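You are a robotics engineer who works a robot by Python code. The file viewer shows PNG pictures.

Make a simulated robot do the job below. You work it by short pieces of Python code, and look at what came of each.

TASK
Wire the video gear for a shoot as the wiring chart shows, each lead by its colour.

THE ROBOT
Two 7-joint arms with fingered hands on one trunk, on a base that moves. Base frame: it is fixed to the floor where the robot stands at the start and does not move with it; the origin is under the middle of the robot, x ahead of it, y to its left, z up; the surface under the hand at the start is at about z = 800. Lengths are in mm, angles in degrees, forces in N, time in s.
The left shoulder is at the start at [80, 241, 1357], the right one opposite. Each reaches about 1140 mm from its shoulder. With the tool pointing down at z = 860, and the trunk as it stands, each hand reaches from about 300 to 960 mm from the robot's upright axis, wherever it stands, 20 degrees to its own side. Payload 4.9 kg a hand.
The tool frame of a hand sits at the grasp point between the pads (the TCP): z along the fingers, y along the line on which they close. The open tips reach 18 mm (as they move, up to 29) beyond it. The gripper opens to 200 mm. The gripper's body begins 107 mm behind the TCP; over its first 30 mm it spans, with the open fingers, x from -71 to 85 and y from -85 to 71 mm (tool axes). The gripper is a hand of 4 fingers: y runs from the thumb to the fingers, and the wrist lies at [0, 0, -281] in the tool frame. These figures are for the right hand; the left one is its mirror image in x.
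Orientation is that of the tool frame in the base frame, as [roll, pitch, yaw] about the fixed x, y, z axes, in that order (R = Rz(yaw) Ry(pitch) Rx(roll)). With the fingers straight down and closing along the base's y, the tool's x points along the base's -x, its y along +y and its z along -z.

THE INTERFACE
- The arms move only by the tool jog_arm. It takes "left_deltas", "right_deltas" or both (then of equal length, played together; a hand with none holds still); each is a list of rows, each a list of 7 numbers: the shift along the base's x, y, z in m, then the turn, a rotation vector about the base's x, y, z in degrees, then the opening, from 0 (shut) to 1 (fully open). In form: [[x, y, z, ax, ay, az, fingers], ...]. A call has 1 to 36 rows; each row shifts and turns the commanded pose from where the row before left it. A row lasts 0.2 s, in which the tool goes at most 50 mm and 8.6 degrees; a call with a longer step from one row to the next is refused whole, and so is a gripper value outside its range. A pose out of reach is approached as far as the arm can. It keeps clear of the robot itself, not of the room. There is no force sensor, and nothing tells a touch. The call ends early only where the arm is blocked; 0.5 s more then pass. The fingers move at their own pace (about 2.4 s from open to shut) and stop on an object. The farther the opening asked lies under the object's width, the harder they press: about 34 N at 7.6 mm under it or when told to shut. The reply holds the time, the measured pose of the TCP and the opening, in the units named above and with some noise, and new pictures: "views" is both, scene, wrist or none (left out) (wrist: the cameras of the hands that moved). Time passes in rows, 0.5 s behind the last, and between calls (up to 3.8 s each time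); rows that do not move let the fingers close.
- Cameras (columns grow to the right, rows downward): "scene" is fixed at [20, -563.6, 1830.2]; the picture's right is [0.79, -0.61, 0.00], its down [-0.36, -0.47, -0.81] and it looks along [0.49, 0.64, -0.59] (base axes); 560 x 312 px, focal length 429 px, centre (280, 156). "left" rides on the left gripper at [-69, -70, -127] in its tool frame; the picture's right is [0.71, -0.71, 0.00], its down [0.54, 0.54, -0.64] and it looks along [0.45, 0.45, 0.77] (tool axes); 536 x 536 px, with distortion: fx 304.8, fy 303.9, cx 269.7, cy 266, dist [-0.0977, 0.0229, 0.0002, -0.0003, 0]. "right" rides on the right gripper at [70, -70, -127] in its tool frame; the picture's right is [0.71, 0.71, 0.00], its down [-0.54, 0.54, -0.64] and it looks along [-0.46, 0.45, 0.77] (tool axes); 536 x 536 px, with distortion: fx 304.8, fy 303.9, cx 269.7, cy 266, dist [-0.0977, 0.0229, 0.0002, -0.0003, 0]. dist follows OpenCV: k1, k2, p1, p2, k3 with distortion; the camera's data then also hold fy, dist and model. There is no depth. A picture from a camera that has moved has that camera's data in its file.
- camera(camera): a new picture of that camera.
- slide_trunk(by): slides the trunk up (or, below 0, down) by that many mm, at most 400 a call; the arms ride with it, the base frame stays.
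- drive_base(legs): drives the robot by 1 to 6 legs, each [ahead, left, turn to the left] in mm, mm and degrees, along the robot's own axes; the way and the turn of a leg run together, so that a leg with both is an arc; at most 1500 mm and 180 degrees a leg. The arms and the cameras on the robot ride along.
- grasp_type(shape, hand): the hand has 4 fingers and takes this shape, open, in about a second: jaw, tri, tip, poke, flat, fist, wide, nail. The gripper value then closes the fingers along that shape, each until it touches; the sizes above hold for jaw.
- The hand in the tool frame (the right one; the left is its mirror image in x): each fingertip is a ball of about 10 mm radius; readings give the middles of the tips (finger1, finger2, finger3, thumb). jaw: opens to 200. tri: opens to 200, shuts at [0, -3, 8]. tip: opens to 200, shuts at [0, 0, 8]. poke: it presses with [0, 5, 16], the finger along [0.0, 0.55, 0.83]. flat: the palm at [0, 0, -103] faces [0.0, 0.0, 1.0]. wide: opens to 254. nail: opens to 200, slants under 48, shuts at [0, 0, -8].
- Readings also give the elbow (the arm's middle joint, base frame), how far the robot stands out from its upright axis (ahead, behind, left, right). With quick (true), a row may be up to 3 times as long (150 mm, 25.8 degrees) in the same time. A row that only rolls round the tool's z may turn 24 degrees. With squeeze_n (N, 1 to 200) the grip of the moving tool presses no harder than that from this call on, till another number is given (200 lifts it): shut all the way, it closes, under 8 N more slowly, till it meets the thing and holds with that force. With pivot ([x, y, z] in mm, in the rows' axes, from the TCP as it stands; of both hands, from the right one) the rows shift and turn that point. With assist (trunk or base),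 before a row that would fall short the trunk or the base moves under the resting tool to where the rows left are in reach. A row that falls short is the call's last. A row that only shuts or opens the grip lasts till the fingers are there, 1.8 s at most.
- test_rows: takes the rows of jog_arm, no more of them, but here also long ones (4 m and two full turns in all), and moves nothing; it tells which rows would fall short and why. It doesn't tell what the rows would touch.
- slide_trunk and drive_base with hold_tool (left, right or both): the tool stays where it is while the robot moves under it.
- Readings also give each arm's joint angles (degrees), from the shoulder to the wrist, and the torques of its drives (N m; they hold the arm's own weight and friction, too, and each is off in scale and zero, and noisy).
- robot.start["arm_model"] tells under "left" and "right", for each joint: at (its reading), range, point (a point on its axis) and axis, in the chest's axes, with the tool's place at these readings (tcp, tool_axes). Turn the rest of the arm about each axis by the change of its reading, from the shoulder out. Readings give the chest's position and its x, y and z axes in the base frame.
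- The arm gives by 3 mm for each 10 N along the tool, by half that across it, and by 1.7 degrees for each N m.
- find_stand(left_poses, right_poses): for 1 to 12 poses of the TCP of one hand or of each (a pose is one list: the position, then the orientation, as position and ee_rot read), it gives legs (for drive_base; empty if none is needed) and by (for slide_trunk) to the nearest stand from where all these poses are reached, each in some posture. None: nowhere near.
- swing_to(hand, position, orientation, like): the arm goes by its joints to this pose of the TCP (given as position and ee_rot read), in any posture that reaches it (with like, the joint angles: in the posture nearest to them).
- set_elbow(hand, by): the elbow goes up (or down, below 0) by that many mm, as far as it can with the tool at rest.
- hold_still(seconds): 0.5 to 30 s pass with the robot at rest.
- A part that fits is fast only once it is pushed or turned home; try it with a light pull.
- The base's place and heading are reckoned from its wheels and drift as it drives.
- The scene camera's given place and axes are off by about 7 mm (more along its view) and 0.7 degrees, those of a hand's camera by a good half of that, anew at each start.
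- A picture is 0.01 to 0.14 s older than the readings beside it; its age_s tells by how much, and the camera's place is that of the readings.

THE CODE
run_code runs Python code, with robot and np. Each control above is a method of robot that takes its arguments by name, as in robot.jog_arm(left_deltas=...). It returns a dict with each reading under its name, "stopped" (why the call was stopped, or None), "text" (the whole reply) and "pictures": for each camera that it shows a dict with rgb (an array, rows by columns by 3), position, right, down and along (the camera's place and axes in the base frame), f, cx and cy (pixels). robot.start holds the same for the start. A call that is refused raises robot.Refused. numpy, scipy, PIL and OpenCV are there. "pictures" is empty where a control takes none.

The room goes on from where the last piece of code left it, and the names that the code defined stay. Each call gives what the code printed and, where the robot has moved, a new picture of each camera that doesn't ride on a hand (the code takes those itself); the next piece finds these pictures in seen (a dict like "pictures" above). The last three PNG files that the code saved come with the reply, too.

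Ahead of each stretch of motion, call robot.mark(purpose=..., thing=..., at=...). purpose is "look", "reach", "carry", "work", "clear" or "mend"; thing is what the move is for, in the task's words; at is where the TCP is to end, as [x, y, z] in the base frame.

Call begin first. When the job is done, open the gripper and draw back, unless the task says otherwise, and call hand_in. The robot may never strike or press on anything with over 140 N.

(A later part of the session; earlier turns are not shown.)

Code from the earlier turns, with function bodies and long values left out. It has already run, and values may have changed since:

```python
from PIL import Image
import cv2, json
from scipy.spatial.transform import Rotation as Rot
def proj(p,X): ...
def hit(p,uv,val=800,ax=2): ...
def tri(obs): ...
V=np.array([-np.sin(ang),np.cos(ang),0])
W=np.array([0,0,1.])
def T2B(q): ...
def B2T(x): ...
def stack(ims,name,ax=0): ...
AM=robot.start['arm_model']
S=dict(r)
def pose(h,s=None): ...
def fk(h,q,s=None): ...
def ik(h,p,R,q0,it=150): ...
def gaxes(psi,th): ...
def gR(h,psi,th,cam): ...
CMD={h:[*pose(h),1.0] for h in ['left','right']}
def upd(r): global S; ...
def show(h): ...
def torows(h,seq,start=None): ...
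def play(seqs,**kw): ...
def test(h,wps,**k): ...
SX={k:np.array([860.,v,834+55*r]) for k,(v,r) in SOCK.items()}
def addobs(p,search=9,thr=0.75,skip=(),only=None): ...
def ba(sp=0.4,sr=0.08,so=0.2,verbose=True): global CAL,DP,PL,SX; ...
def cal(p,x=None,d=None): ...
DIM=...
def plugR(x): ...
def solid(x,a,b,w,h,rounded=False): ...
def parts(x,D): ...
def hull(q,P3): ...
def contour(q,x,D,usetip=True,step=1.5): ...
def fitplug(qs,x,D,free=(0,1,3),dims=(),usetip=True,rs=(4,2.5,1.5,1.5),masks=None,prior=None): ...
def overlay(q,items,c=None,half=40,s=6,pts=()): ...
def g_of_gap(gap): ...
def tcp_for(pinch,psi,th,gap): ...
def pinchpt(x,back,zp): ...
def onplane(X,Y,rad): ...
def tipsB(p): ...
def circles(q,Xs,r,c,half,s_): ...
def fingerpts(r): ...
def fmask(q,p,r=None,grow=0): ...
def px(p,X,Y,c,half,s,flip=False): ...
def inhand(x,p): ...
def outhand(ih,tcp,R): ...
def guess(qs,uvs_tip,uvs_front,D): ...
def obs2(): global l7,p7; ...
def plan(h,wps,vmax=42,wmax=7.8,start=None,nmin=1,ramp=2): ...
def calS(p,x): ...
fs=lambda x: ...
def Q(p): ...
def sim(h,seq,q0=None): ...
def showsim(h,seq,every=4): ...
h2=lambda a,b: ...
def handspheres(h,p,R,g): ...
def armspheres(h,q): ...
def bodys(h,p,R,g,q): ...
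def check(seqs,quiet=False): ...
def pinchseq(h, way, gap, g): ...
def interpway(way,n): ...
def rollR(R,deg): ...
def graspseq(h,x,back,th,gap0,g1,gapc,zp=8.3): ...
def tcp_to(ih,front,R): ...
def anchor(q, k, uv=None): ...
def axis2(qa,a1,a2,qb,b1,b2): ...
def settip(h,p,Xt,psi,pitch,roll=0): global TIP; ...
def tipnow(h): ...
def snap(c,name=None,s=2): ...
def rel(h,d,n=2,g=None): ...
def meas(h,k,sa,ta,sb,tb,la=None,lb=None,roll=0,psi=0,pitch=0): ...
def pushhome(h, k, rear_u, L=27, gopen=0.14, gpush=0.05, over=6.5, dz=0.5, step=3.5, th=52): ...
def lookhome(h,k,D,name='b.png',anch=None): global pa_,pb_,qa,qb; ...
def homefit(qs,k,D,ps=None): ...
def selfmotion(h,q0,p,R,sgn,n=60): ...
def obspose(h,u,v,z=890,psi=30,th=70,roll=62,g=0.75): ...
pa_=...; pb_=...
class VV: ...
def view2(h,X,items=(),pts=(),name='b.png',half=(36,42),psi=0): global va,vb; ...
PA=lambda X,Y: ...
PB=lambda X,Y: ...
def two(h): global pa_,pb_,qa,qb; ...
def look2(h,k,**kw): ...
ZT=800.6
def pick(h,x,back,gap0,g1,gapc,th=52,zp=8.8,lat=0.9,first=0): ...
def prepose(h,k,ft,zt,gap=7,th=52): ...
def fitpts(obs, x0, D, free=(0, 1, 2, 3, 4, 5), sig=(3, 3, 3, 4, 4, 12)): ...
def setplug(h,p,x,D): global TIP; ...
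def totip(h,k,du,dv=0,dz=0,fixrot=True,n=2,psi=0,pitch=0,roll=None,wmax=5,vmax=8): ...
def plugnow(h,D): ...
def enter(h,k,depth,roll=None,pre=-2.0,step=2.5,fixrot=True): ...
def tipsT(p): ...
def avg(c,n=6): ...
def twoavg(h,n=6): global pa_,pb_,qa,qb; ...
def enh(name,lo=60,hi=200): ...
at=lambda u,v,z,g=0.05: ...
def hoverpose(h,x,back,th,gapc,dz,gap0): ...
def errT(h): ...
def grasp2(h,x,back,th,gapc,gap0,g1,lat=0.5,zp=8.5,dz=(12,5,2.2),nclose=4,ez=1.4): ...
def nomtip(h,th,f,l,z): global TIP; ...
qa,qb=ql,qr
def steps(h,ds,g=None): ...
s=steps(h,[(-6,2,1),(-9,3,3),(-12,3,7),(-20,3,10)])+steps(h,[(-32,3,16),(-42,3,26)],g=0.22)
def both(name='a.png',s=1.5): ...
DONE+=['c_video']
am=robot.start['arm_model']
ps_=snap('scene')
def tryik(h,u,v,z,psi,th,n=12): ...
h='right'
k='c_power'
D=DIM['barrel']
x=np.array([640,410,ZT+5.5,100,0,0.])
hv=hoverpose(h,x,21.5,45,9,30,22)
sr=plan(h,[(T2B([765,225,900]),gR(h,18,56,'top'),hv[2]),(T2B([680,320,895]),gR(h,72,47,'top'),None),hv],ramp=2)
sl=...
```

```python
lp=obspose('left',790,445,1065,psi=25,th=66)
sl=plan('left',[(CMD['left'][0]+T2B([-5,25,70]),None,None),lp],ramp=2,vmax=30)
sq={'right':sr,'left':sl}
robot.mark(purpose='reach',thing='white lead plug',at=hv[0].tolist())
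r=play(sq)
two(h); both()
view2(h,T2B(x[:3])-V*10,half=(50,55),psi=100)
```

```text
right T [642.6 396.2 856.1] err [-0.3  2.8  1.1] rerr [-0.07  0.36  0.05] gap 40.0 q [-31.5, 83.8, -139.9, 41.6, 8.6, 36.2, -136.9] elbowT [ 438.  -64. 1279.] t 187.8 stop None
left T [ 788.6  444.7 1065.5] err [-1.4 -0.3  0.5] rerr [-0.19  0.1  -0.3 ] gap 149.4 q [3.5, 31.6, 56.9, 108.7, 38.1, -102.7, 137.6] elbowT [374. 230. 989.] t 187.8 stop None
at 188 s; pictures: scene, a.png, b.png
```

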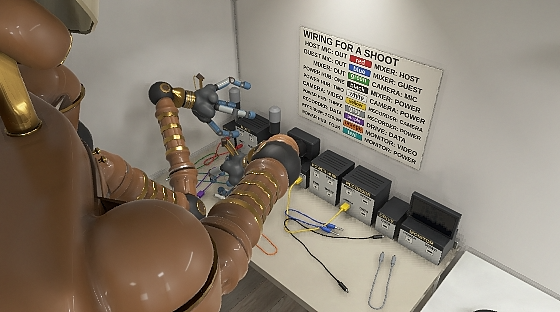

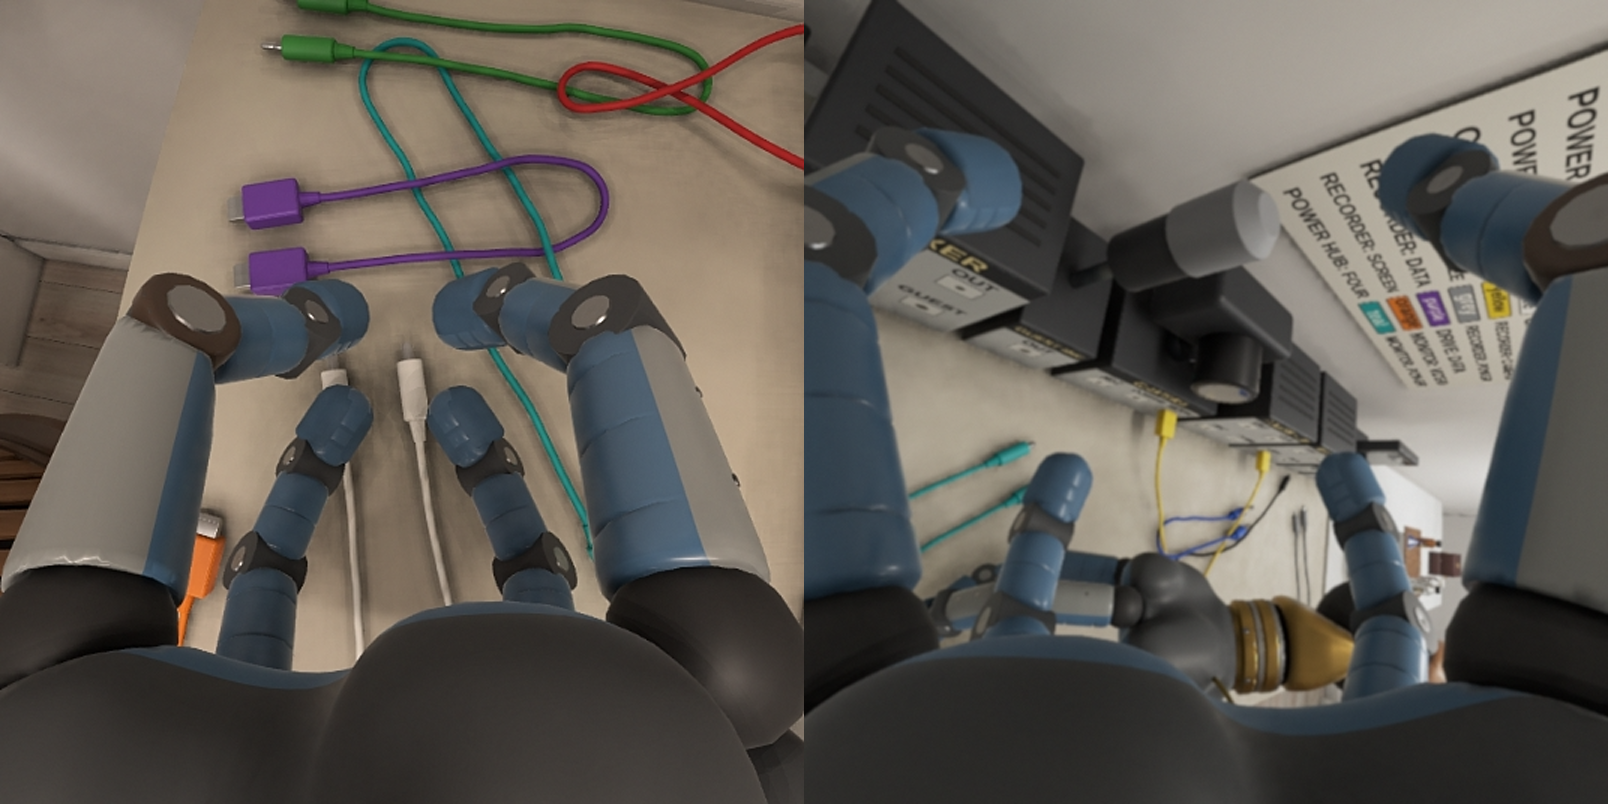

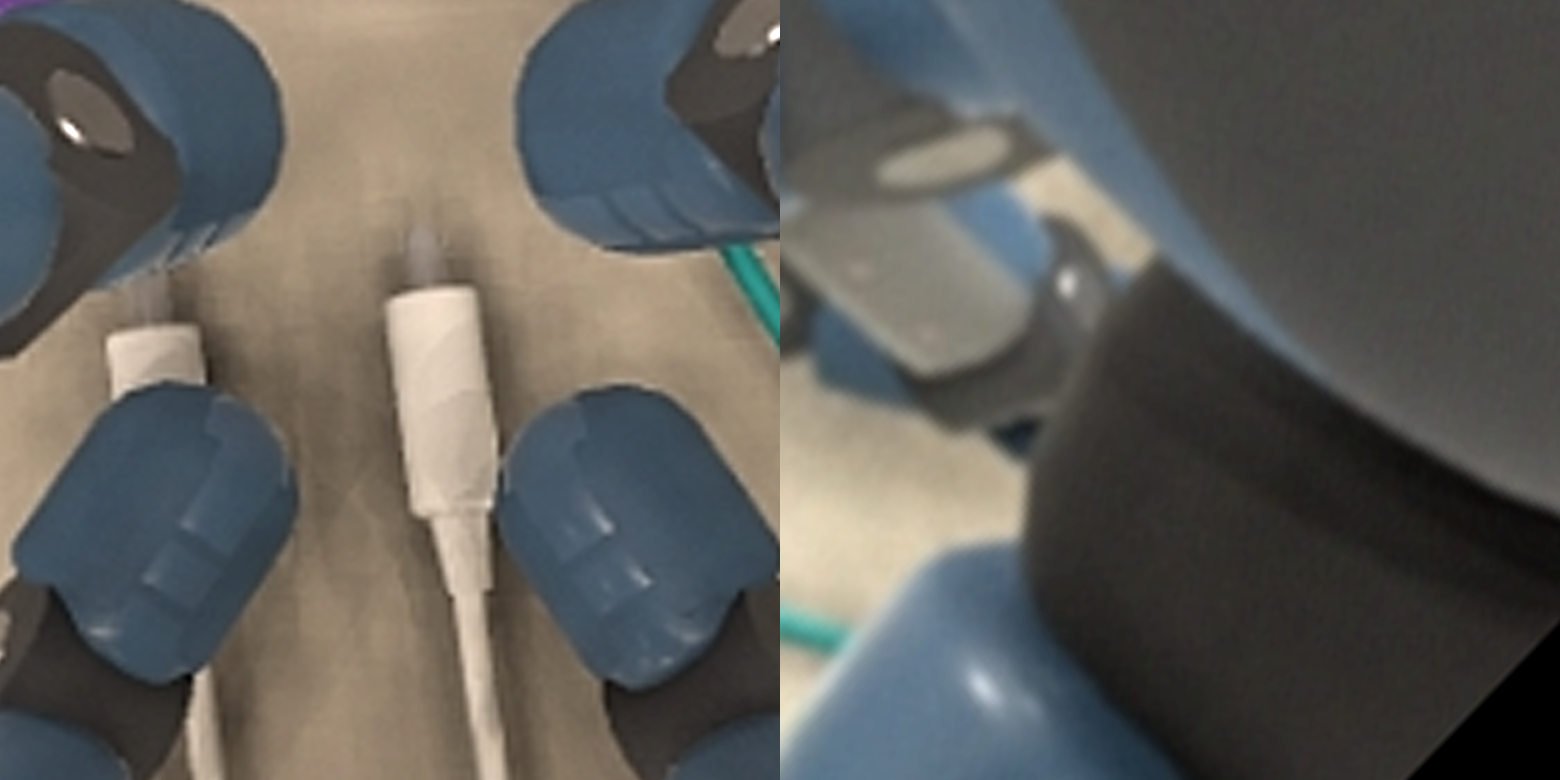

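```python
def gfit(q,p,tipuv,frontuv,D,dims=(),usetip=False):
    g_=guess([q],[tipuv],[frontuv],D)
    x,D2,e=fitplug([q],g_,D,free=(0,1,3),dims=dims,usetip=usetip,masks=[fmask(q,p)]); print(x.round(1),{n:round(D2[n],1) for n in dims},round(e,2)); return x,D2
def axisguess(q,front,rear,D):
    z=ZT+(D['H'] or D['W'])/2; a=B2T(hit(q,front,z)); b=B2T(hit(q,rear,z)); return np.r_[a,np.degrees(np.arctan2(a[1]-b[1],a[0]-b[0])),0,0]
def afit(q,p,front,rear,D,dims=(),usetip=False,**kw):
    x,D2,e=fitplug([q],axisguess(q,front,rear,D),D,free=(0,1,3),dims=dims,usetip=usetip,masks=[fmask(q,p)],**kw); print(x.round(1),{n:round(D2[n],1) for n in dims},round(e,2)); return x,D2
xw,Dw=afit(qa,pa_,PA(432,293),PA(455,510),D,dims=('L','W'),rs=(2,1.5,1.5))
print('tip len',np.linalg.norm(B2T(hit(qa,PA(424,224),ZT+5.7))-xw[:3]))
xp1,Dp=afit(qa,pa_,np.array([245,207])/1.5,np.array([303,200])/1.5,DIM['usb'],dims=('L','W'))
xg1,Dg=afit(qa,pa_,np.array([283,47])/1.5,np.array([335,50])/1.5,DIM['mini'],dims=('L','W'))
print('white2',axisguess(qa,PA(152,332),PA(205,690),D).round(1),'purple2',axisguess(qa,np.array([248,273])/1.5,np.array([306,268])/1.5,DIM['usb']).round(1))
stack([overlay(qa,[(xw,Dw)],c=proj(qa,T2B(xw[:3])),half=50,s=5),overlay(qa,[(xp1,Dp)],c=proj(qa,T2B(xp1[:3])),half=50,s=5),overlay(qa,[(xg1,Dg)],c=proj(qa,T2B(xg1[:3])),half=50,s=5)],'b.png',1)
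```

```text
[642.9 412.7 806.1 107.5   0.    0. ] {'L': np.float64(27.5), 'W': np.float64(11.7)} 0.16
tip len 9.627491950131725
[ 548.7  477.   805.1 -162.2    0.     0. ] {'L': np.float64(26.9), 'W': np.float64(20.0)} 0.28
[ 547.2  572.1  805.6 -177.2    0.     0. ] {'L': np.float64(27.1), 'W': np.float64(11.8)} 0.29
white2 [608.4 402.2 806.1 109.3   0.    0. ] purple2 [ 557.3  443.1  805.1 -166.     0.     0. ]
at 188 s; pictures: b.png
```

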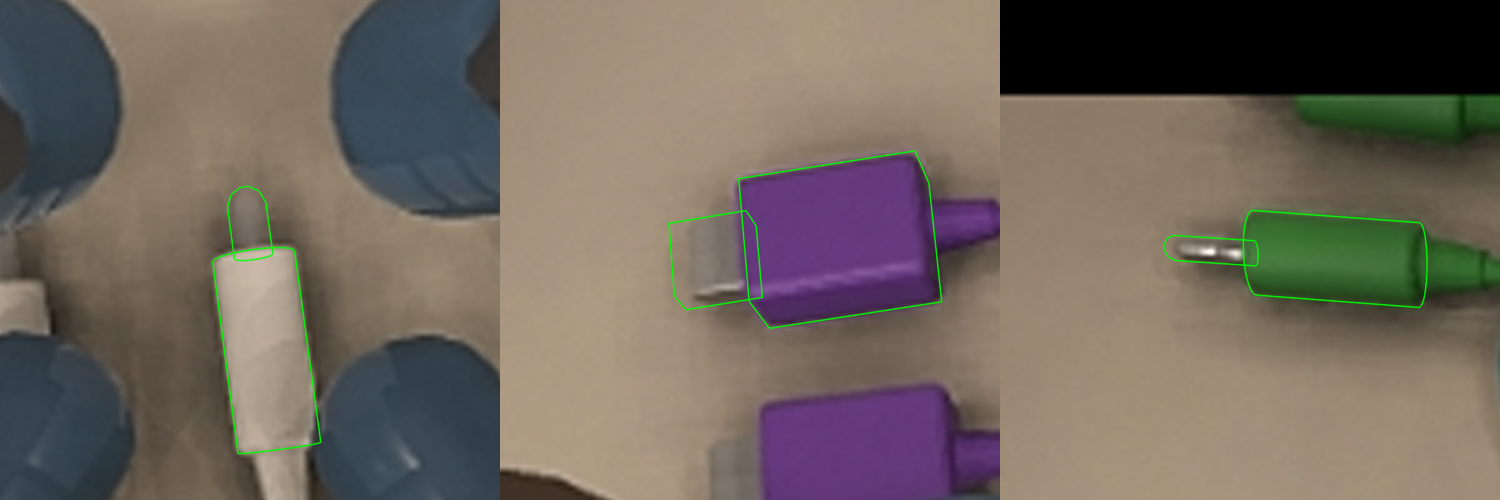

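```python
DIM['barrel'].update(L=27.3,W=11.7,tL=9.7); DIM['mini'].update(L=27,W=11.7,tL=13.5); DIM['usb'].update(L=26.5,W=19.6,H=11,tL=9,tW=12)
D=DIM['barrel']; xw[2]=ZT+5.85
s=grasp2(h,xw,22,46,10,17.5,0.04,lat=0.3,dz=(17,7,2.2))
check({h:s}); t_=test({h:s}) if False else None
robot.mark(purpose='reach',thing='white lead plug',at=s[-1][0].tolist())
r=play({h:s},squeeze_n=20); print(S['right_fingertips'])
two(h); view2(h,T2B(xw[:3])+W*8-gaxes(107,0)[0]*10,half=(32,36),psi=107.5); print(tipsT(pa_).round(1))
```

```text
check 7 rows ikerr 8.6 {'wall': (239.2, ('right', 'tip', 0)), 'back': (238.1, ('right', 'wrist', 0)), 'table': (-1.7, ('right', 'tip', 2)), 'dev': (114.6, ('right', 'cam', 'palm', 6)), 'arms': (69.9, ('pip', 'cam', 0))} {'right': [-39.0, 73.0, -147.0, 15.0, 18.0, 54.0, -144.0]}
right T [647.7 396.9 836.2] err [-0.4  3.7 10.4] rerr [-0.25 -0.04 -1.27] gap 31.9 q [-40.6, 71.0, -131.1, 9.2, 0.3, 57.3, -139.4] elbowT [ 378.  -12. 1186.] t 189.0 stop None
[[26.6, -0.2, 8.0], [0.1, 24.6, 8.1], [-25.9, 0.6, 7.9], [0.6, -26.3, 8.6]]
[[660.4 420.4 844.2]
 [666.2 395.8 818.1]
 [632.6 384.8 817.3]
 [624.8 410.5 843.8]]
at 189 s; pictures: scene, b.png
```

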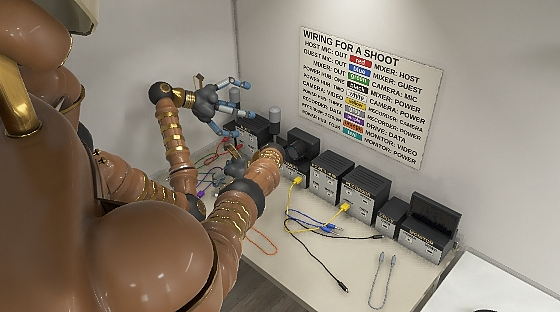

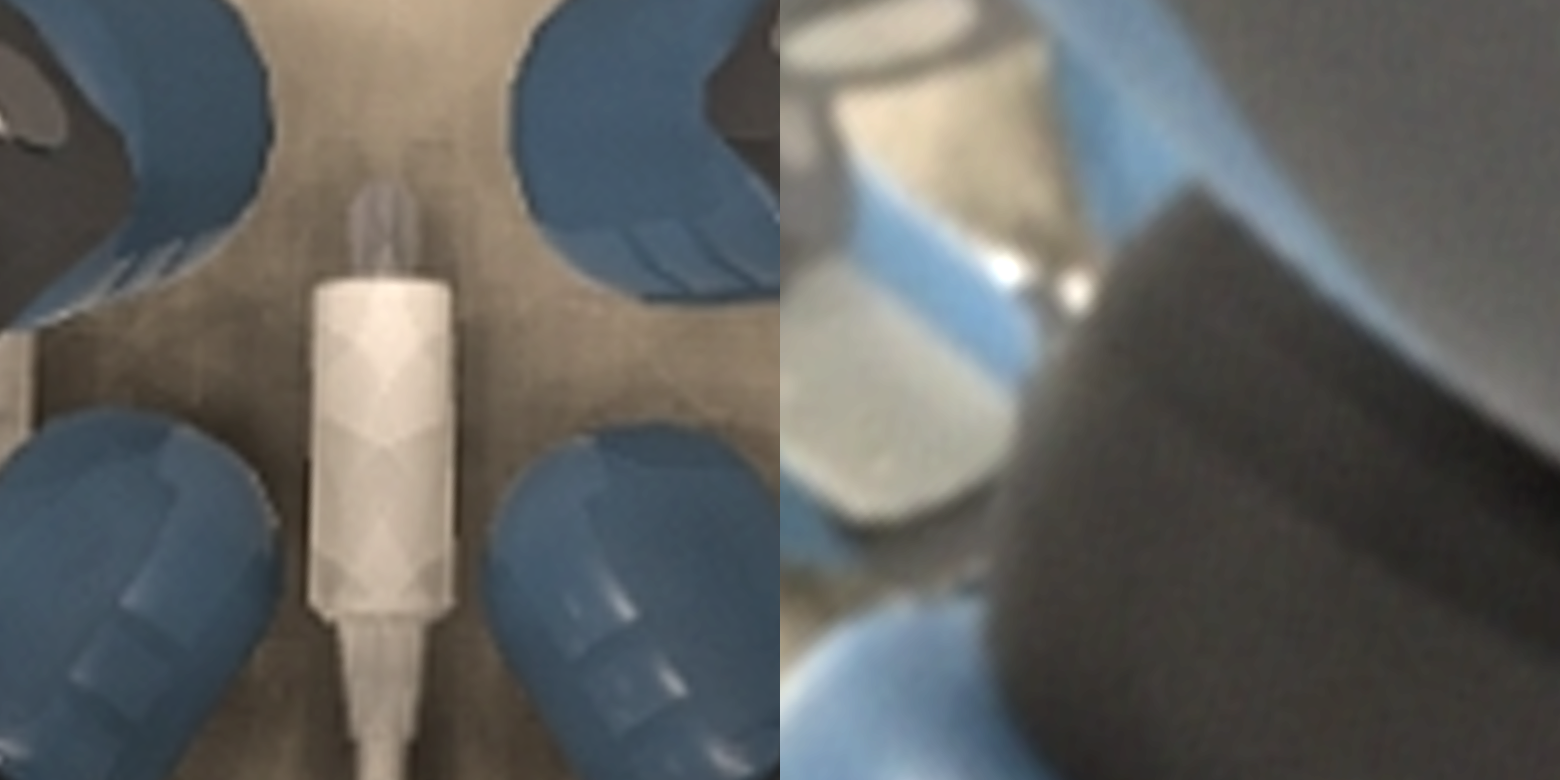

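```python
def resync(h,e=(0,0,0)):
    p,R=pose(h); CMD[h]=[p-T2B(e),R,CMD[h][2]]
robot.mark(purpose='reach',thing='white lead plug',at=s[-1][0].tolist())
r=robot.slide_trunk(by=-100,hold_tool='both'); upd(r); print(r['text'][-700:])
CMD['right']=list(s[2]); show('right'); show('left')
two(h); view2(h,T2B(xw[:3])+W*8-gaxes(107,0)[0]*10,half=(32,36),psi=107.5,items=[(xw,D)]); print(tipsT(pa_).round(1))
```

```text
.1, 293.5, 979.6]
right_position: [565.8, 501.3, 833.0]
right_ee_rot: [-143.7, -30.0, 61.1]
right_finger_gap: 32.0
right_shape: jaw
right_fingertips: [[26.6, -0.2, 8.0], [-0.3, 26.0, 8.7], [-25.9, 0.6, 7.9], [0.6, -26.3, 8.6]]
right_joint angles: [-44.4, 68.5, -133.4, -0.1, 3.7, 62.8, -138.8]
right_joint torques: [4.87, 44.97, 3.44, -47.86, 0.82, -0.02, -0.11]
right_elbow: [349.8, 62.9, 1154.4]
right hand out of reach, approached as far as the arm can: row 1
trunk travel left (down, up): [-363.0, 477.0]
robot x, y, heading: [0.7, 1.0, -0.0]
stands out: [762.0, 300.0, 712.0, 347.0]
chest position: [5.8, 4.4, 1345.4]
chest axes: [[1.0, 0.0, -0.0045], [0.0, 1.0, -0.0031], [0.0045, 0.0031, 1.0]]
right T [642.9 397.7 833. ] err [-5.3  4.5  5. ] rerr [-0.4   0.41 -0.92] gap 32.0 q [-44.4, 68.5, -133.4, -0.1, 3.7, 62.8, -138.8] elbowT [ 355.    2. 1154.] t 190.0 stop None
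left T [ 788.7  444.9 1065.8] err [-1.3 -0.1  0.8] rerr [-0.19  0.1  -0.3 ] gap 149.4 q [3.8, 32.8, 56.6, 109.3, 37.4, -104.0, 138.3] elbowT [382. 232. 980.] t 190.0 stop None
[[655.4 421.2 840.8]
 [662.  396.3 813.4]
 [627.7 385.4 814.2]
 [620.  411.2 840.8]]
at 190 s; pictures: scene, b.png
```

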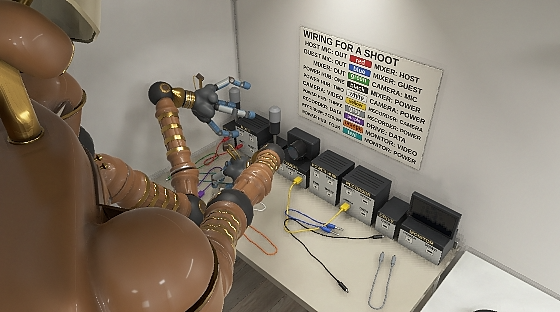

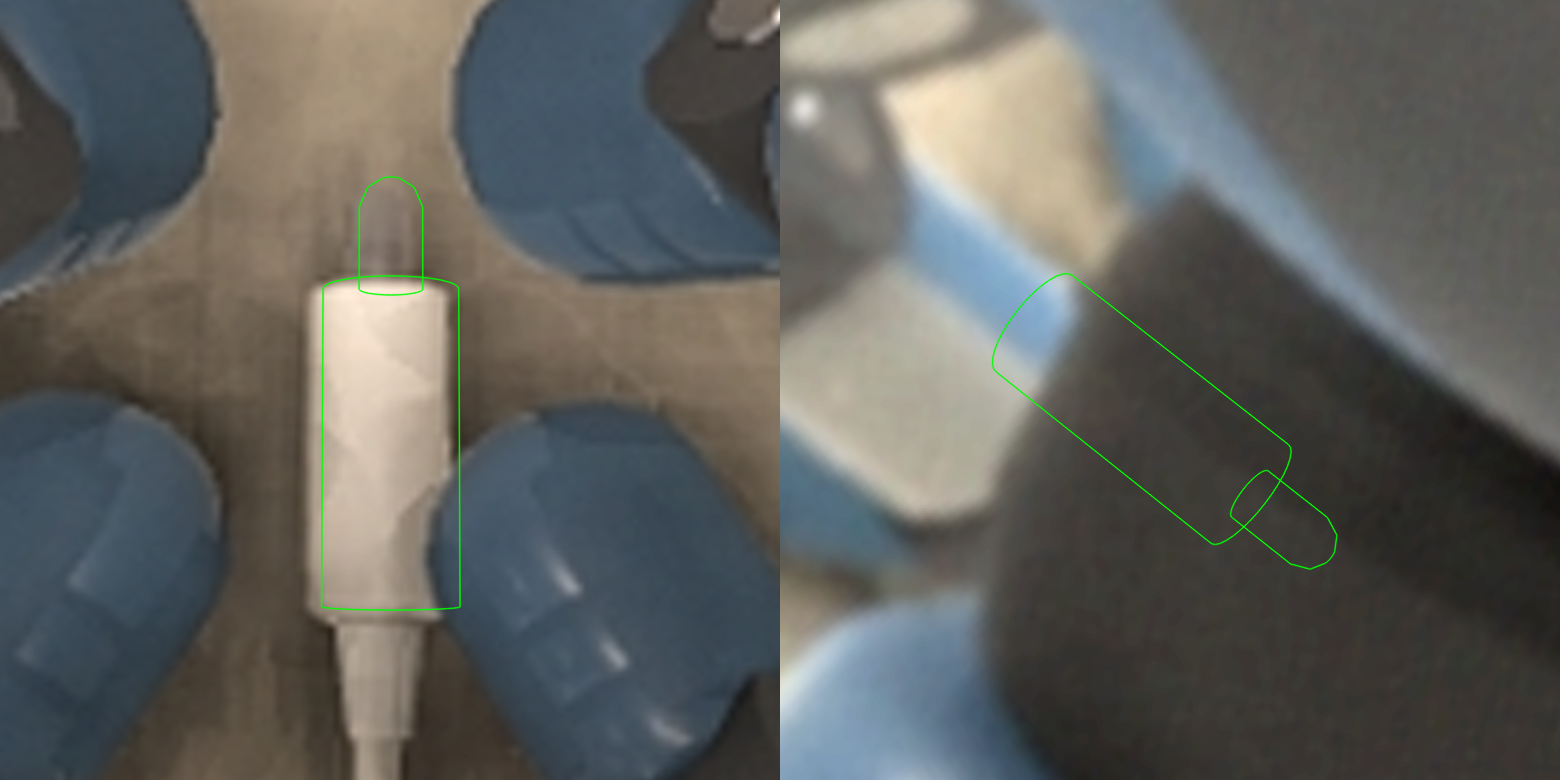

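```python
S0=dict(S)
def withtrunk(dz,fn):
    global S
    S1=S; S=dict(S1); S['chest position']=list(np.array(S1['chest position'])+[0,0,dz])
    try: return fn()
    finally: S=S1
def ikq(h,p,R,q=None):
    q=np.array(S[h+'_joint angles']) if q is None else q
    q=q.copy(); q[3]=max(q[3],20)
    for p_,R_,g in plan(h,[(p,R,None)],vmax=25,wmax=5): q,e=ik(h,p_,R_,q)
    t,Rt,pts,_=fk(h,q); return round(e,1),q.round(0).tolist(),B2T(pts[3]).round().tolist()
for dz in (0,-50,-80):
    print(dz,withtrunk(dz,lambda:ikq('left',*CMD['left'][:2])),withtrunk(dz,lambda:ikq('left',*obspose('left',778,420,902)[:2])),withtrunk(dz,lambda:ikq('right',*s[-1][:2])))
```

```text
0 (np.float64(0.1), [4.0, 33.0, 56.0, 109.0, 37.0, -103.0, 138.0], [384.0, 233.0, 981.0]) (np.float64(0.2), [-2.0, 21.0, 63.0, 95.0, 50.0, -90.0, 122.0], [301.0, 226.0, 934.0]) (np.float64(6.1), [-41.0, 70.0, -131.0, 6.0, 1.0, 60.0, -141.0], [372.0, -7.0, 1166.0])
-50 (np.float64(0.0), [5.0, 37.0, 54.0, 111.0, 35.0, -108.0, 141.0], [410.0, 239.0, 953.0]) (np.float64(0.2), [-2.0, 23.0, 62.0, 100.0, 48.0, -94.0, 127.0], [318.0, 225.0, 892.0]) (np.float64(0.2), [-33.0, 81.0, -135.0, 30.0, 2.0, 50.0, -139.0], [429.0, -49.0, 1199.0])
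-80 (np.float64(0.0), [7.0, 40.0, 53.0, 112.0, 33.0, -110.0, 143.0], [427.0, 243.0, 937.0]) (np.float64(0.2), [-1.0, 25.0, 62.0, 103.0, 47.0, -97.0, 130.0], [331.0, 224.0, 868.0]) (np.float64(0.0), [-31.0, 85.0, -135.0, 36.0, 2.0, 48.0, -137.0], [441.0, -61.0, 1200.0])
at 190 s; pictures: none, as the robot has not moved
```

```python
resync('right')
hv=pinchseq(h,[(B2T(pinchpt(xw,22,ZT+8.5+20)),104,46)],10,CMD[h][2])[0]
r=play({h:plan(h,[hv],nmin=2,ramp=1)})
r=robot.slide_trunk(by=-55,hold_tool='both'); upd(r); print(r['text'][-420:])
show('right'); show('left')
two(h); xw,_=afit(qa,pa_,proj(qa,T2B(xw[:3])),proj(qa,pinchpt(xw,27,xw[2])),D,rs=(3,2,1.5))
view2(h,T2B(xw[:3])+W*8-gaxes(107,0)[0]*10,half=(32,36),psi=107.5,items=[(xw,D)]); print(tipsT(pa_).round(1))
```

```text
right T [649.8 396.9 836.7] err [ 1.4  0.6 -8.7] rerr [-0.35  0.17  2.06] gap 32.0 q [-43.2, 69.7, -133.6, 2.4, 3.4, 61.4, -138.8] elbowT [ 362.   -1. 1165.] t 191.3 stop None
 62.9, -138.5]
right_joint torques: [5.81, 47.89, 4.4, -16.29, 0.89, -0.01, -0.13]
right_elbow: [350.5, 63.4, 1155.8]
right hand out of reach, approached as far as the arm can: row 1
trunk travel left (down, up): [-359.0, 481.0]
robot x, y, heading: [0.7, 1.0, -0.0]
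stands out: [762.0, 300.0, 712.0, 347.0]
chest position: [5.3, 4.5, 1342.7]
chest axes: [[1.0, 0.0, -0.0044], [0.0, 1.0, -0.0032], [0.0044, 0.0032, 1.0]]
right T [648.8 397.8 836.1] err [ 0.4  1.5 -9.3] rerr [-0.29  0.23  2.31] gap 32.0 q [-44.1, 69.2, -133.6, 0.0, 3.6, 62.9, -138.5] elbowT [ 356.    3. 1156.] t 192.0 stop None
left T [ 788.5  445.1 1065.4] err [-1.5  0.1  0.4] rerr [-0.16  0.19 -0.32] gap 149.4 q [4.0, 33.1, 56.5, 109.5, 37.3, -104.4, 138.6] elbowT [387. 232. 983.] t 192.0 stop None
[641.5 412.3 806.4 108.    0.    0. ] {} 0.22
[[661.4 421.2 844. ]
 [668.  396.4 816.6]
 [633.6 385.6 817.3]
 [625.9 411.3 843.8]]
at 192 s; pictures: scene, b.png
```

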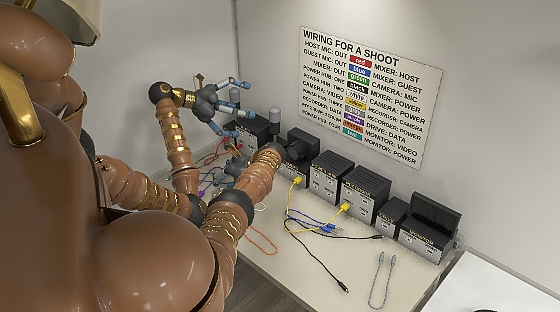

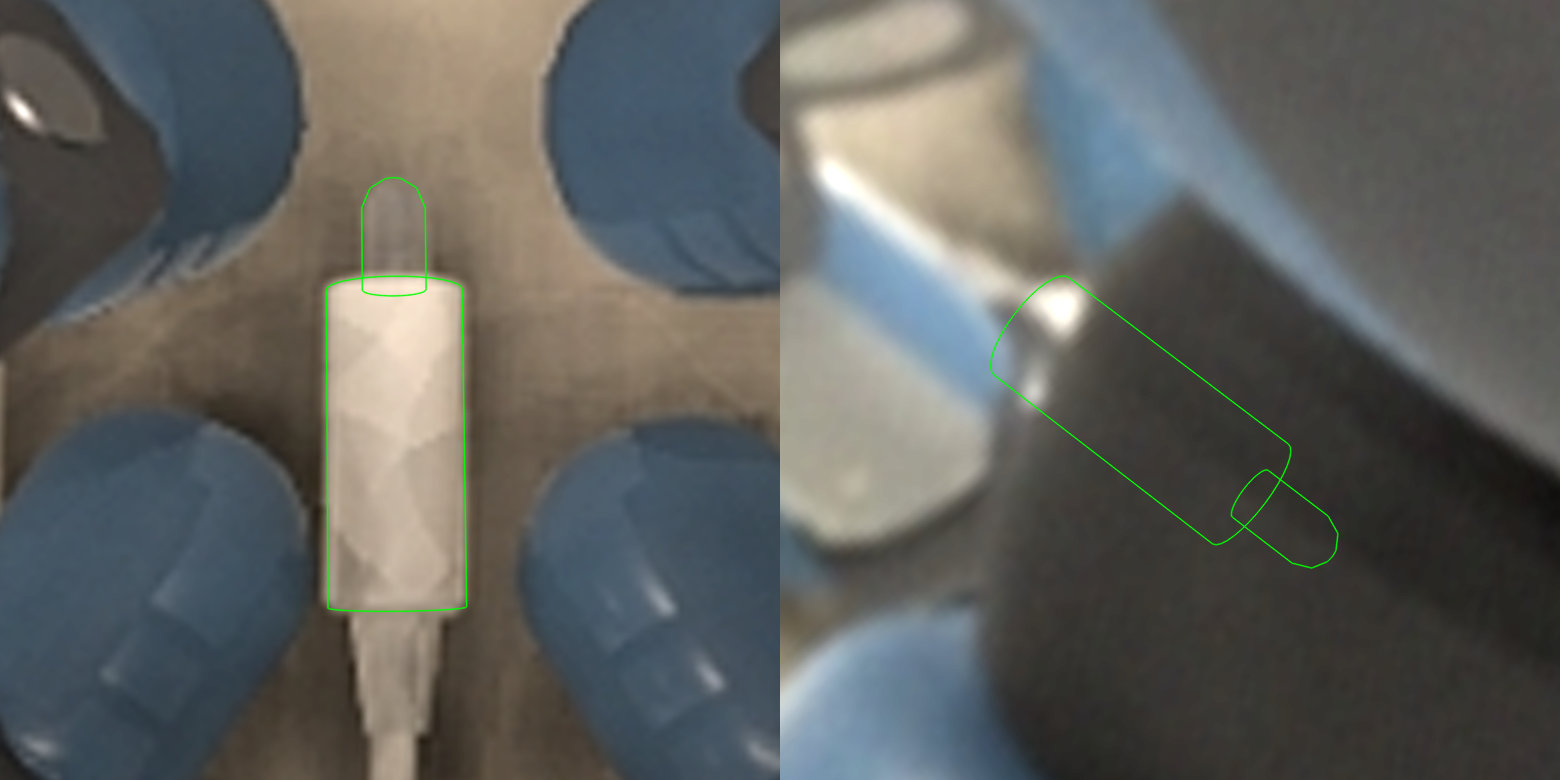

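```python
g=float(CMD[h][2])
for d in ([0,0,0],[0,0,10],[0,0,25],[-10,-8,30],[-20,-15,35]):
    r=robot.test_rows(right_deltas=[[*(T2B(d)/1000).tolist(),0,0,0,g]]); print(d,r['text'][:500])
```

```text
[0, 0, 0] every row is in reach
right fingertips at the last pose, as now bent (base frame): [[580.0, 525.0, 845.0], [591.0, 502.0, 819.0], [558.0, 486.0, 819.0], [547.0, 509.0, 846.0]]
[0, 0, 10] every row is in reach
right fingertips at the last pose, as now bent (base frame): [[580.0, 525.0, 855.0], [591.0, 502.0, 829.0], [558.0, 486.0, 829.0], [547.0, 509.0, 856.0]]
[0, 0, 25] right hand would fall short: row 1 (row 1: joint 4 at its end (1 is at the shoulder); short by 18.0 mm and 0.0 degrees; another posture of the arm reaches the last pose; with assist the robot looks for a place from which the rows are in reach)
right fingertips at the last pose, as now bent (base frame): [[580.0, 525.0, 870.0], [591.0, 502.0, 844.0], [558.0, 486.0, 844.0], [547.0, 509.0, 871.0]]
[-10, -8, 30] right hand would fall short: row 1 (row 1: joint 4 at its end (1 is at the shoulder); short by 31.0 mm and 0.0 degrees; another posture of the arm reaches the last pose; with assist the robot looks for a place from which the rows are in reach)
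right fingertips at the last pose, as now bent (base frame): [[571.0, 515.0, 875.0], [582.0, 492.0, 849.0], [549.0, 476.0, 849.0], [538.0, 499.0, 876.0]]
[-20, -15, 35] right hand would fall short: row 1 (row 1: joint 4 at its end (1 is at the shoulder); short by 42.0 mm and 0.0 degrees; another posture of the arm reaches the last pose; with assist the robot looks for a place from which the rows are in reach)
right fingertips at the last pose, as now bent (base frame): [[562.0, 507.0, 880.0], [573.0, 484.0, 854.0], [540.0, 468.0, 854.0], [529.0, 491.0, 881.0]]
at 192 s; pictures: scene
```

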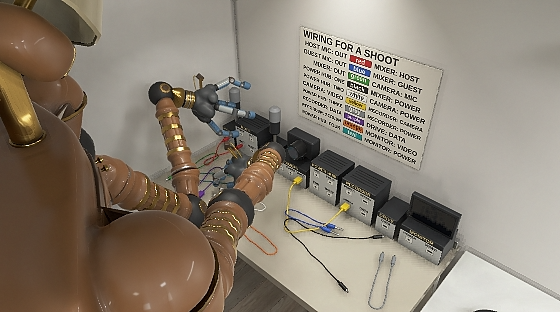

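```python
hv=pinchseq(h,[(B2T(pinchpt(xw,22,ZT+8.5+45)),105,46)],10,CMD[h][2])[0]
q0=np.array(S['right_joint angles']); q1,e=ik(h,hv[0],hv[1],np.array([-33,81,-135,30,2,50,-139.])); print(q1.round(1),e)
for a in np.linspace(0,1,8):
    t,Rt,_,_=fk(h,q0+(q1-q0)*a); print(B2T(t).round(1))
```

```text
[ -31.6   82.4 -135.1   34.4    2.5   45.3 -137.3] 0.01119346719442735
[645.  398.4 840.7]
[648.3 401.9 844. ]
[650.6 404.2 847.8]
[651.9 405.2 851.9]
[652.2 404.9 856.3]
[651.5 403.3 860.9]
[649.8 400.3 865.7]
[647.  395.9 870.5]
at 192 s; pictures: none, as the robot has not moved
```

```python
robot.mark(purpose='mend',thing='white lead plug',at=hv[0].tolist())
eul=Rot.from_matrix(hv[1]).as_euler('xyz',degrees=True)
r=robot.swing_to(hand='right',position=hv[0].tolist(),orientation=eul.tolist(),like=q1.tolist()); upd(r); CMD[h]=list(hv); show(h)
if S['right_joint angles'][3]>22:
    r=robot.slide_trunk(by=-55,hold_tool='both'); upd(r); print(r['text'][-300:])
show('right'); show('left')
```

```text
right T [647.  396.1 870. ] err [-0.1  0.2 -0.4] rerr [ 0.12  0.11 -0.19] gap 32.0 q [-30.1, 83.4, -132.7, 38.1, -1.1, 43.3, -135.4] elbowT [ 440.  -71. 1259.] t 194.5 stop None
-10.12, 0.68, -0.03, -0.23]
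right_elbow: [460.4, -7.0, 1253.1]
trunk travel left (down, up): [-304.0, 536.0]
robot x, y, heading: [0.7, 1.0, -0.0]
stands out: [762.0, 300.0, 712.0, 343.0]
chest position: [5.8, 3.4, 1288.4]
chest axes: [[1.0, 0.0, -0.0046], [0.0, 1.0, -0.0029], [0.0046, 0.0029, 1.0]]
right T [647.1 395.2 869.5] err [ 0.1 -0.7 -0.9] rerr [-0.01  0.11 -0.14] gap 32.0 q [-27.6, 89.2, -132.5, 45.8, -2.1, 41.5, -132.1] elbowT [ 452.  -85. 1253.] t 196.0 stop None
left T [ 789.   445.6 1067.8] err [-1.   0.6  2.8] rerr [-0.19  0.1  -0.3 ] gap 149.4 q [6.1, 37.9, 54.0, 111.7, 34.9, -109.5, 141.8] elbowT [417. 238. 953.] t 196.0 stop None
at 196 s; pictures: scene
```

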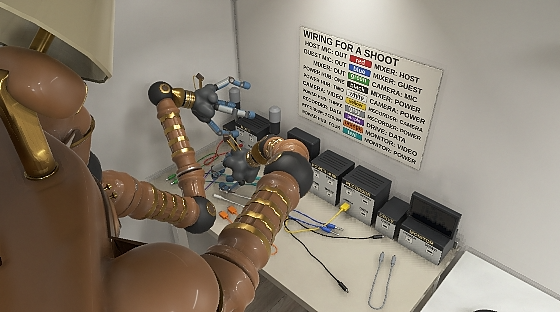

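```python
def safe(seqs,**kw):
    n=max(len(s) for s in seqs.values()); sq={h:list(s)+[s[-1]]*(n-len(s)) for h,s in seqs.items()}
    b=check(sq,quiet=True)
    t=robot.test_rows(**{h+'_deltas':torows(h,s[:36]) for h,s in sq.items()})['text']
    print(n,'rows',{a:v for a,v in b.items() if v[0]<(25 if a in('arms','wall') else 8)})
    if 'fall short' in t: raise RuntimeError(t[:500])
    if b['arms'][0]<5 or b['wall'][0]<8: raise RuntimeError('clearance')
    return play(sq,**kw)
hv=pinchseq(h,[(B2T(pinchpt(xw,22,ZT+8.5+14)),xw[3],46)],10,CMD[h][2])[0]
robot.mark(purpose='reach',thing='white lead plug',at=hv[0].tolist())
r=safe({h:plan(h,[hv],vmax=14,ramp=1)})
pa_=snap(h);qa=Q(pa_); xw,_=afit(qa,pa_,proj(qa,T2B(xw[:3])),proj(qa,pinchpt(xw,27,xw[2])),D,rs=(3,2,1.5))
s=grasp2(h,xw,22,46,10,17.5,0.04,lat=0.3,dz=(7,2.2))
r=safe({h:s},squeeze_n=20); print(S['right_fingertips'])
two(h); view2(h,T2B(xw[:3])+W*8-gaxes(107,0)[0]*10,half=(32,36),psi=107.5); print(tipsT(pa_).round(1))
```

```text
3 rows {}
right T [646.5 396.2 838.6] err [-0.3  0.4 -0.8] rerr [ 0.14  0.31 -0.01] gap 32.0 q [-29.5, 83.8, -128.3, 37.2, -7.0, 47.5, -134.1] elbowT [ 445.  -75. 1208.] t 197.0 stop None
[642.8 411.6 806.4 107.4   0.    0. ] {} 0.32
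6 rows {'table': (0.2, ('right', 'tip', 1))}
right T [648.4 395.2 828.6] err [0.4 0.6 0.9] rerr [-0.33  0.02 -0.01] gap 16.3 q [-29.3, 81.6, -124.8, 35.6, -12.2, 47.5, -132.6] elbowT [ 441.  -73. 1194.] t 198.3 stop None
[[9.2, 0.3, 3.2], [3.5, 13.5, 4.4], [-12.9, -4.3, 4.6], [-0.6, -11.4, 3.7]]
[[652.8 403.6 830.9]
 [660.4 397.1 820.4]
 [637.1 390.6 821.1]
 [637.9 400.3 831.5]]
at 199 s; pictures: scene, b.png
```

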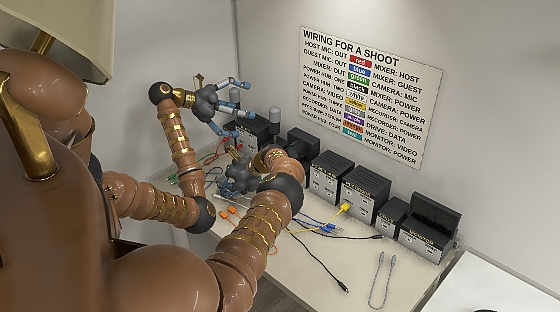

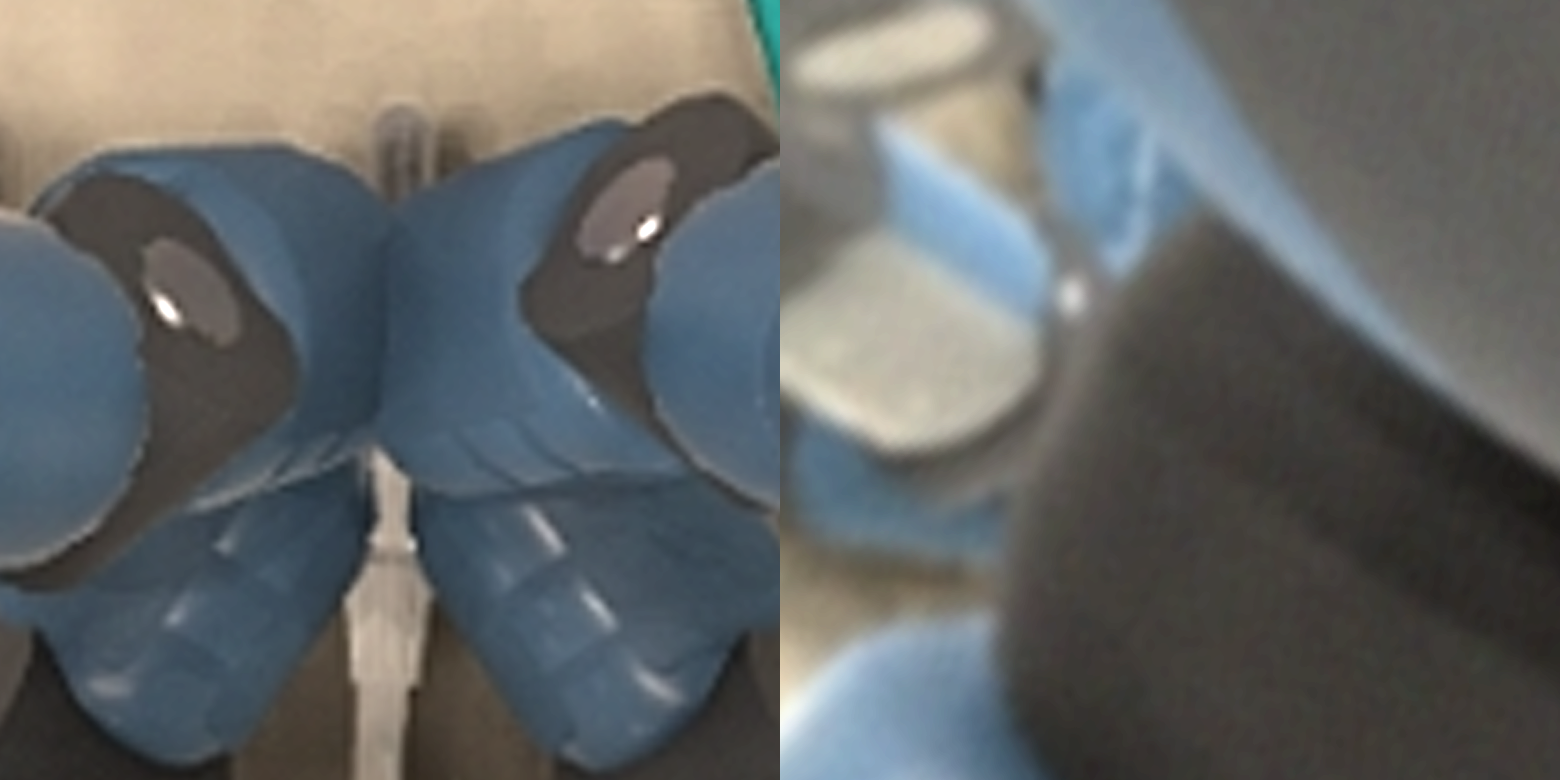

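```python
nomtip(h,46,30.3,0,-16)
e=(T2B(SX[k]+[-11-30.3,-0.5,16]),gR(h,0,48,'top'),None); c=CMD[h]
sr=plan(h,[(c[0]+W*22+T2B([3,-5,0]),gR(h,103,46,'top'),None),(T2B([720,325,862]),gR(h,58,46,'top'),None),(e[0]+T2B([-22,10,2]),gR(h,10,48,'top'),None),e],ramp=2)
lp=obspose('left',778,424,902)
sl=[tuple(CMD['left'])]*8+plan('left',[(T2B([780,440,970]),None,None),lp],ramp=2,vmax=24)
print(len(sr),len(sl)); check({'right':sr,'left':sl})
```

```text
15 16
check 16 rows ikerr 0.3 {'wall': (62.0, ('left', 'wrist', 15)), 'back': (147.9, ('left', 'tip', 0)), 'table': (12.3, ('left', 'tip', 15)), 'dev': (18.3, ('right', 'cam', 'tip', 15)), 'arms': (30.4, ('tip', 'base', 13))} {'right': [-36.0, 95.0, -146.0, 56.0, 68.0, -47.0, -115.0], 'left': [-0.0, 24.0, 62.0, 101.0, 48.0, -95.0, 128.0]}
at 199 s; pictures: none, as the robot has not moved
```

```python
robot.mark(purpose='carry',thing='white lead plug to CAMERA: POWER',at=e[0].tolist())
r=safe({'right':sr,'left':sl}); print(S['right_fingertips'])
two(h); print(tipsT(pa_).round(1))
view2(h,T2B(SX[k]+[-20,0,0]),half=(33,34),name='b.png'); both()
```

```text
16 rows {}
right T [813.1 259.4 856. ] err [-0.6  0.3 -0.2] rerr [ 0.03 -0.04  0.04] gap 15.5 q [-28.3, 87.2, -124.1, 57.2, 50.6, -57.7, -121.8] elbowT [ 451.  -75. 1240.] t 203.4 stop None
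left T [775.7 425.7 902.5] err [-2.3  1.7  0.5] rerr [0.01 0.17 0.09] gap 149.4 q [-0.4, 23.9, 62.1, 101.8, 48.2, -96.0, 127.9] elbowT [320. 220. 884.] t 203.4 stop None
[[9.2, 0.3, 3.2], [3.5, 13.0, 6.1], [-11.8, -2.7, 4.8], [-0.6, -11.4, 3.7]]
[[819.7 252.7 858.5]
 [813.2 247.7 846.9]
 [812.4 269.6 848. ]
 [821.  267.9 859.2]]
at 204 s; pictures: scene, b.png, a.png
```

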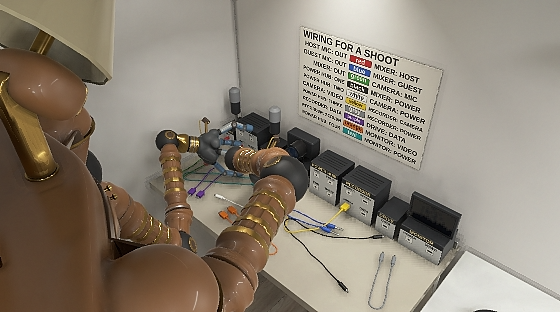

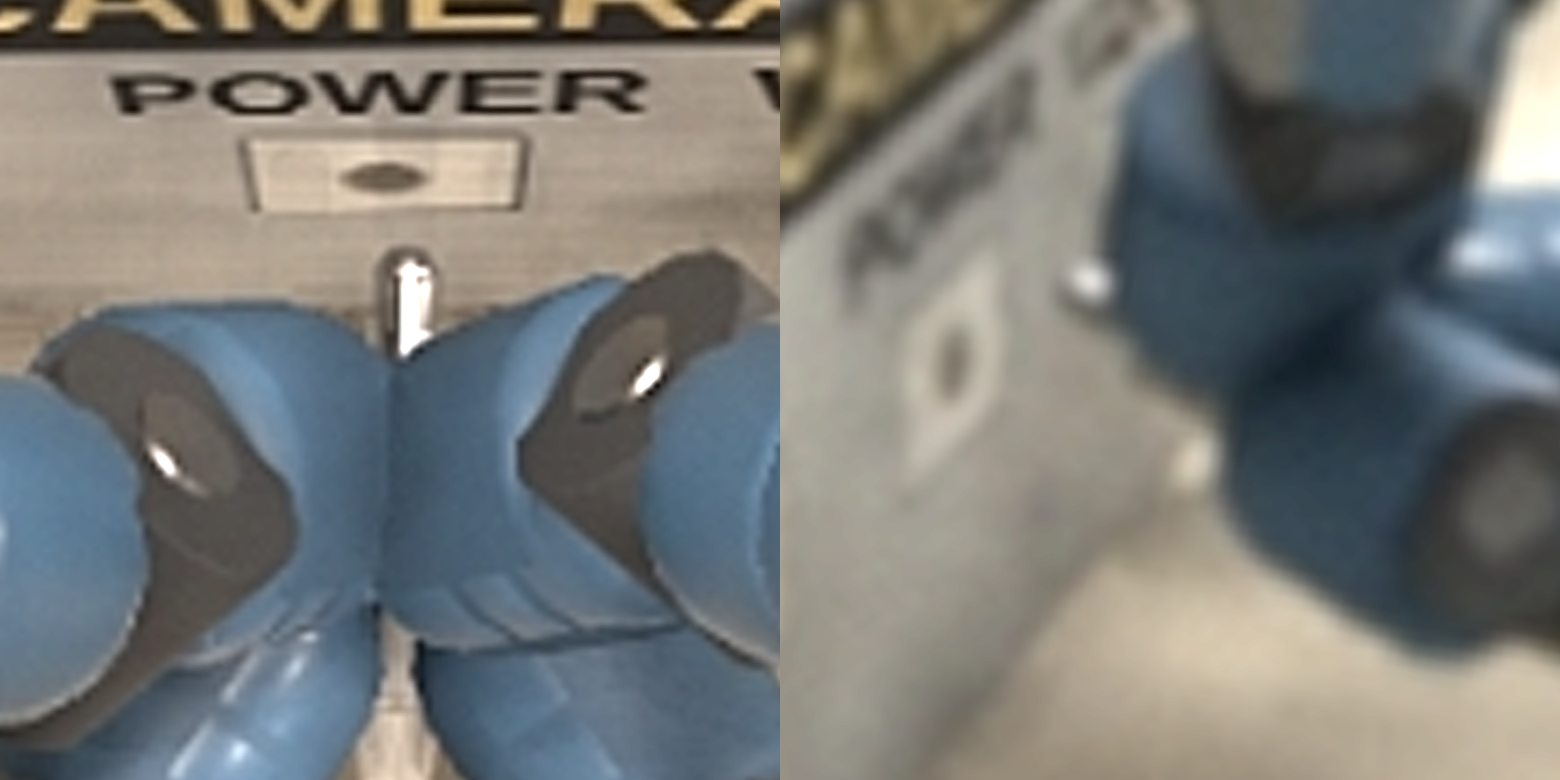

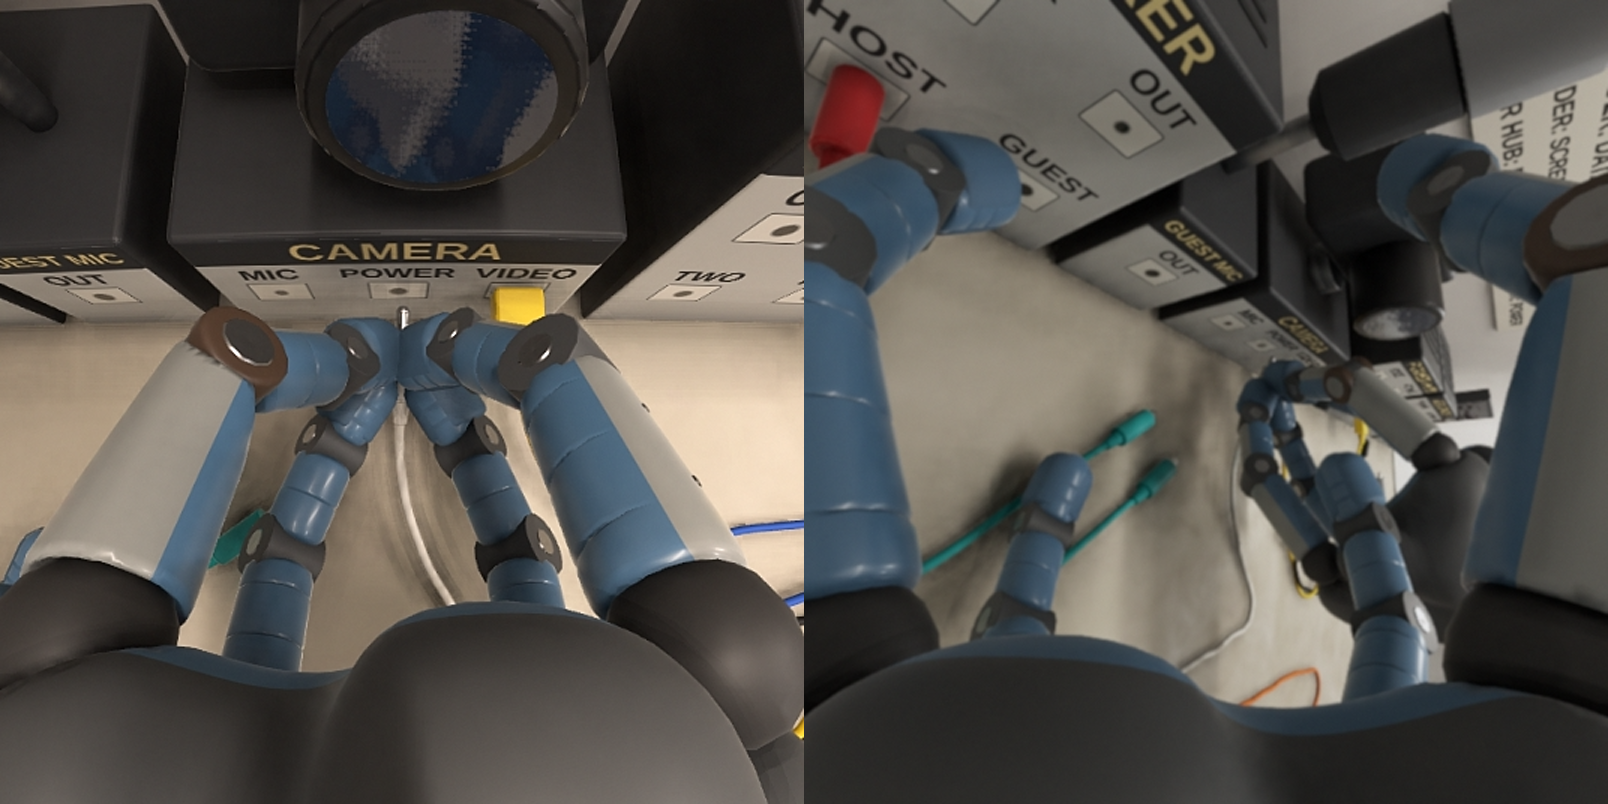

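```python
c=CMD[h]
s=[(T2B([u_,259.1,z_]),c[1],c[2]) for u_,z_ in [(811,846),(808,832),(807,823),(807,818.5),(807,815.5),(807,814.5)]]
robot.mark(purpose='mend',thing='white lead plug',at=s[-1][0].tolist())
r=safe({h:s}); print(S['right_fingertips'])
two(h); print(tipsT(pa_).round(1))
view2(h,T2B([822,259,808]),half=(33,34),name='b.png')
```

```text
6 rows {'table': (-8.8, ('right', 'tip', 5)), 'arms': (22.4, ('tip', 'base', 3))}
right T [807.9 258.7 820.3] err [ 0.9 -0.4  5.8] rerr [ 0.   -0.36  0.  ] gap 15.7 q [-29.2, 83.3, -123.1, 54.3, 47.1, -57.2, -121.0] elbowT [ 445.  -72. 1211.] t 205.3 stop None
[[9.1, -1.0, 3.3], [3.6, 10.4, 4.5], [-11.4, -3.7, 5.4], [0.5, -11.5, 4.8]]
[[815.1 252.9 823.4]
 [808.1 248.8 813.7]
 [808.3 269.3 812.6]
 [817.1 266.4 823.5]]
at 206 s; pictures: scene, b.png
```

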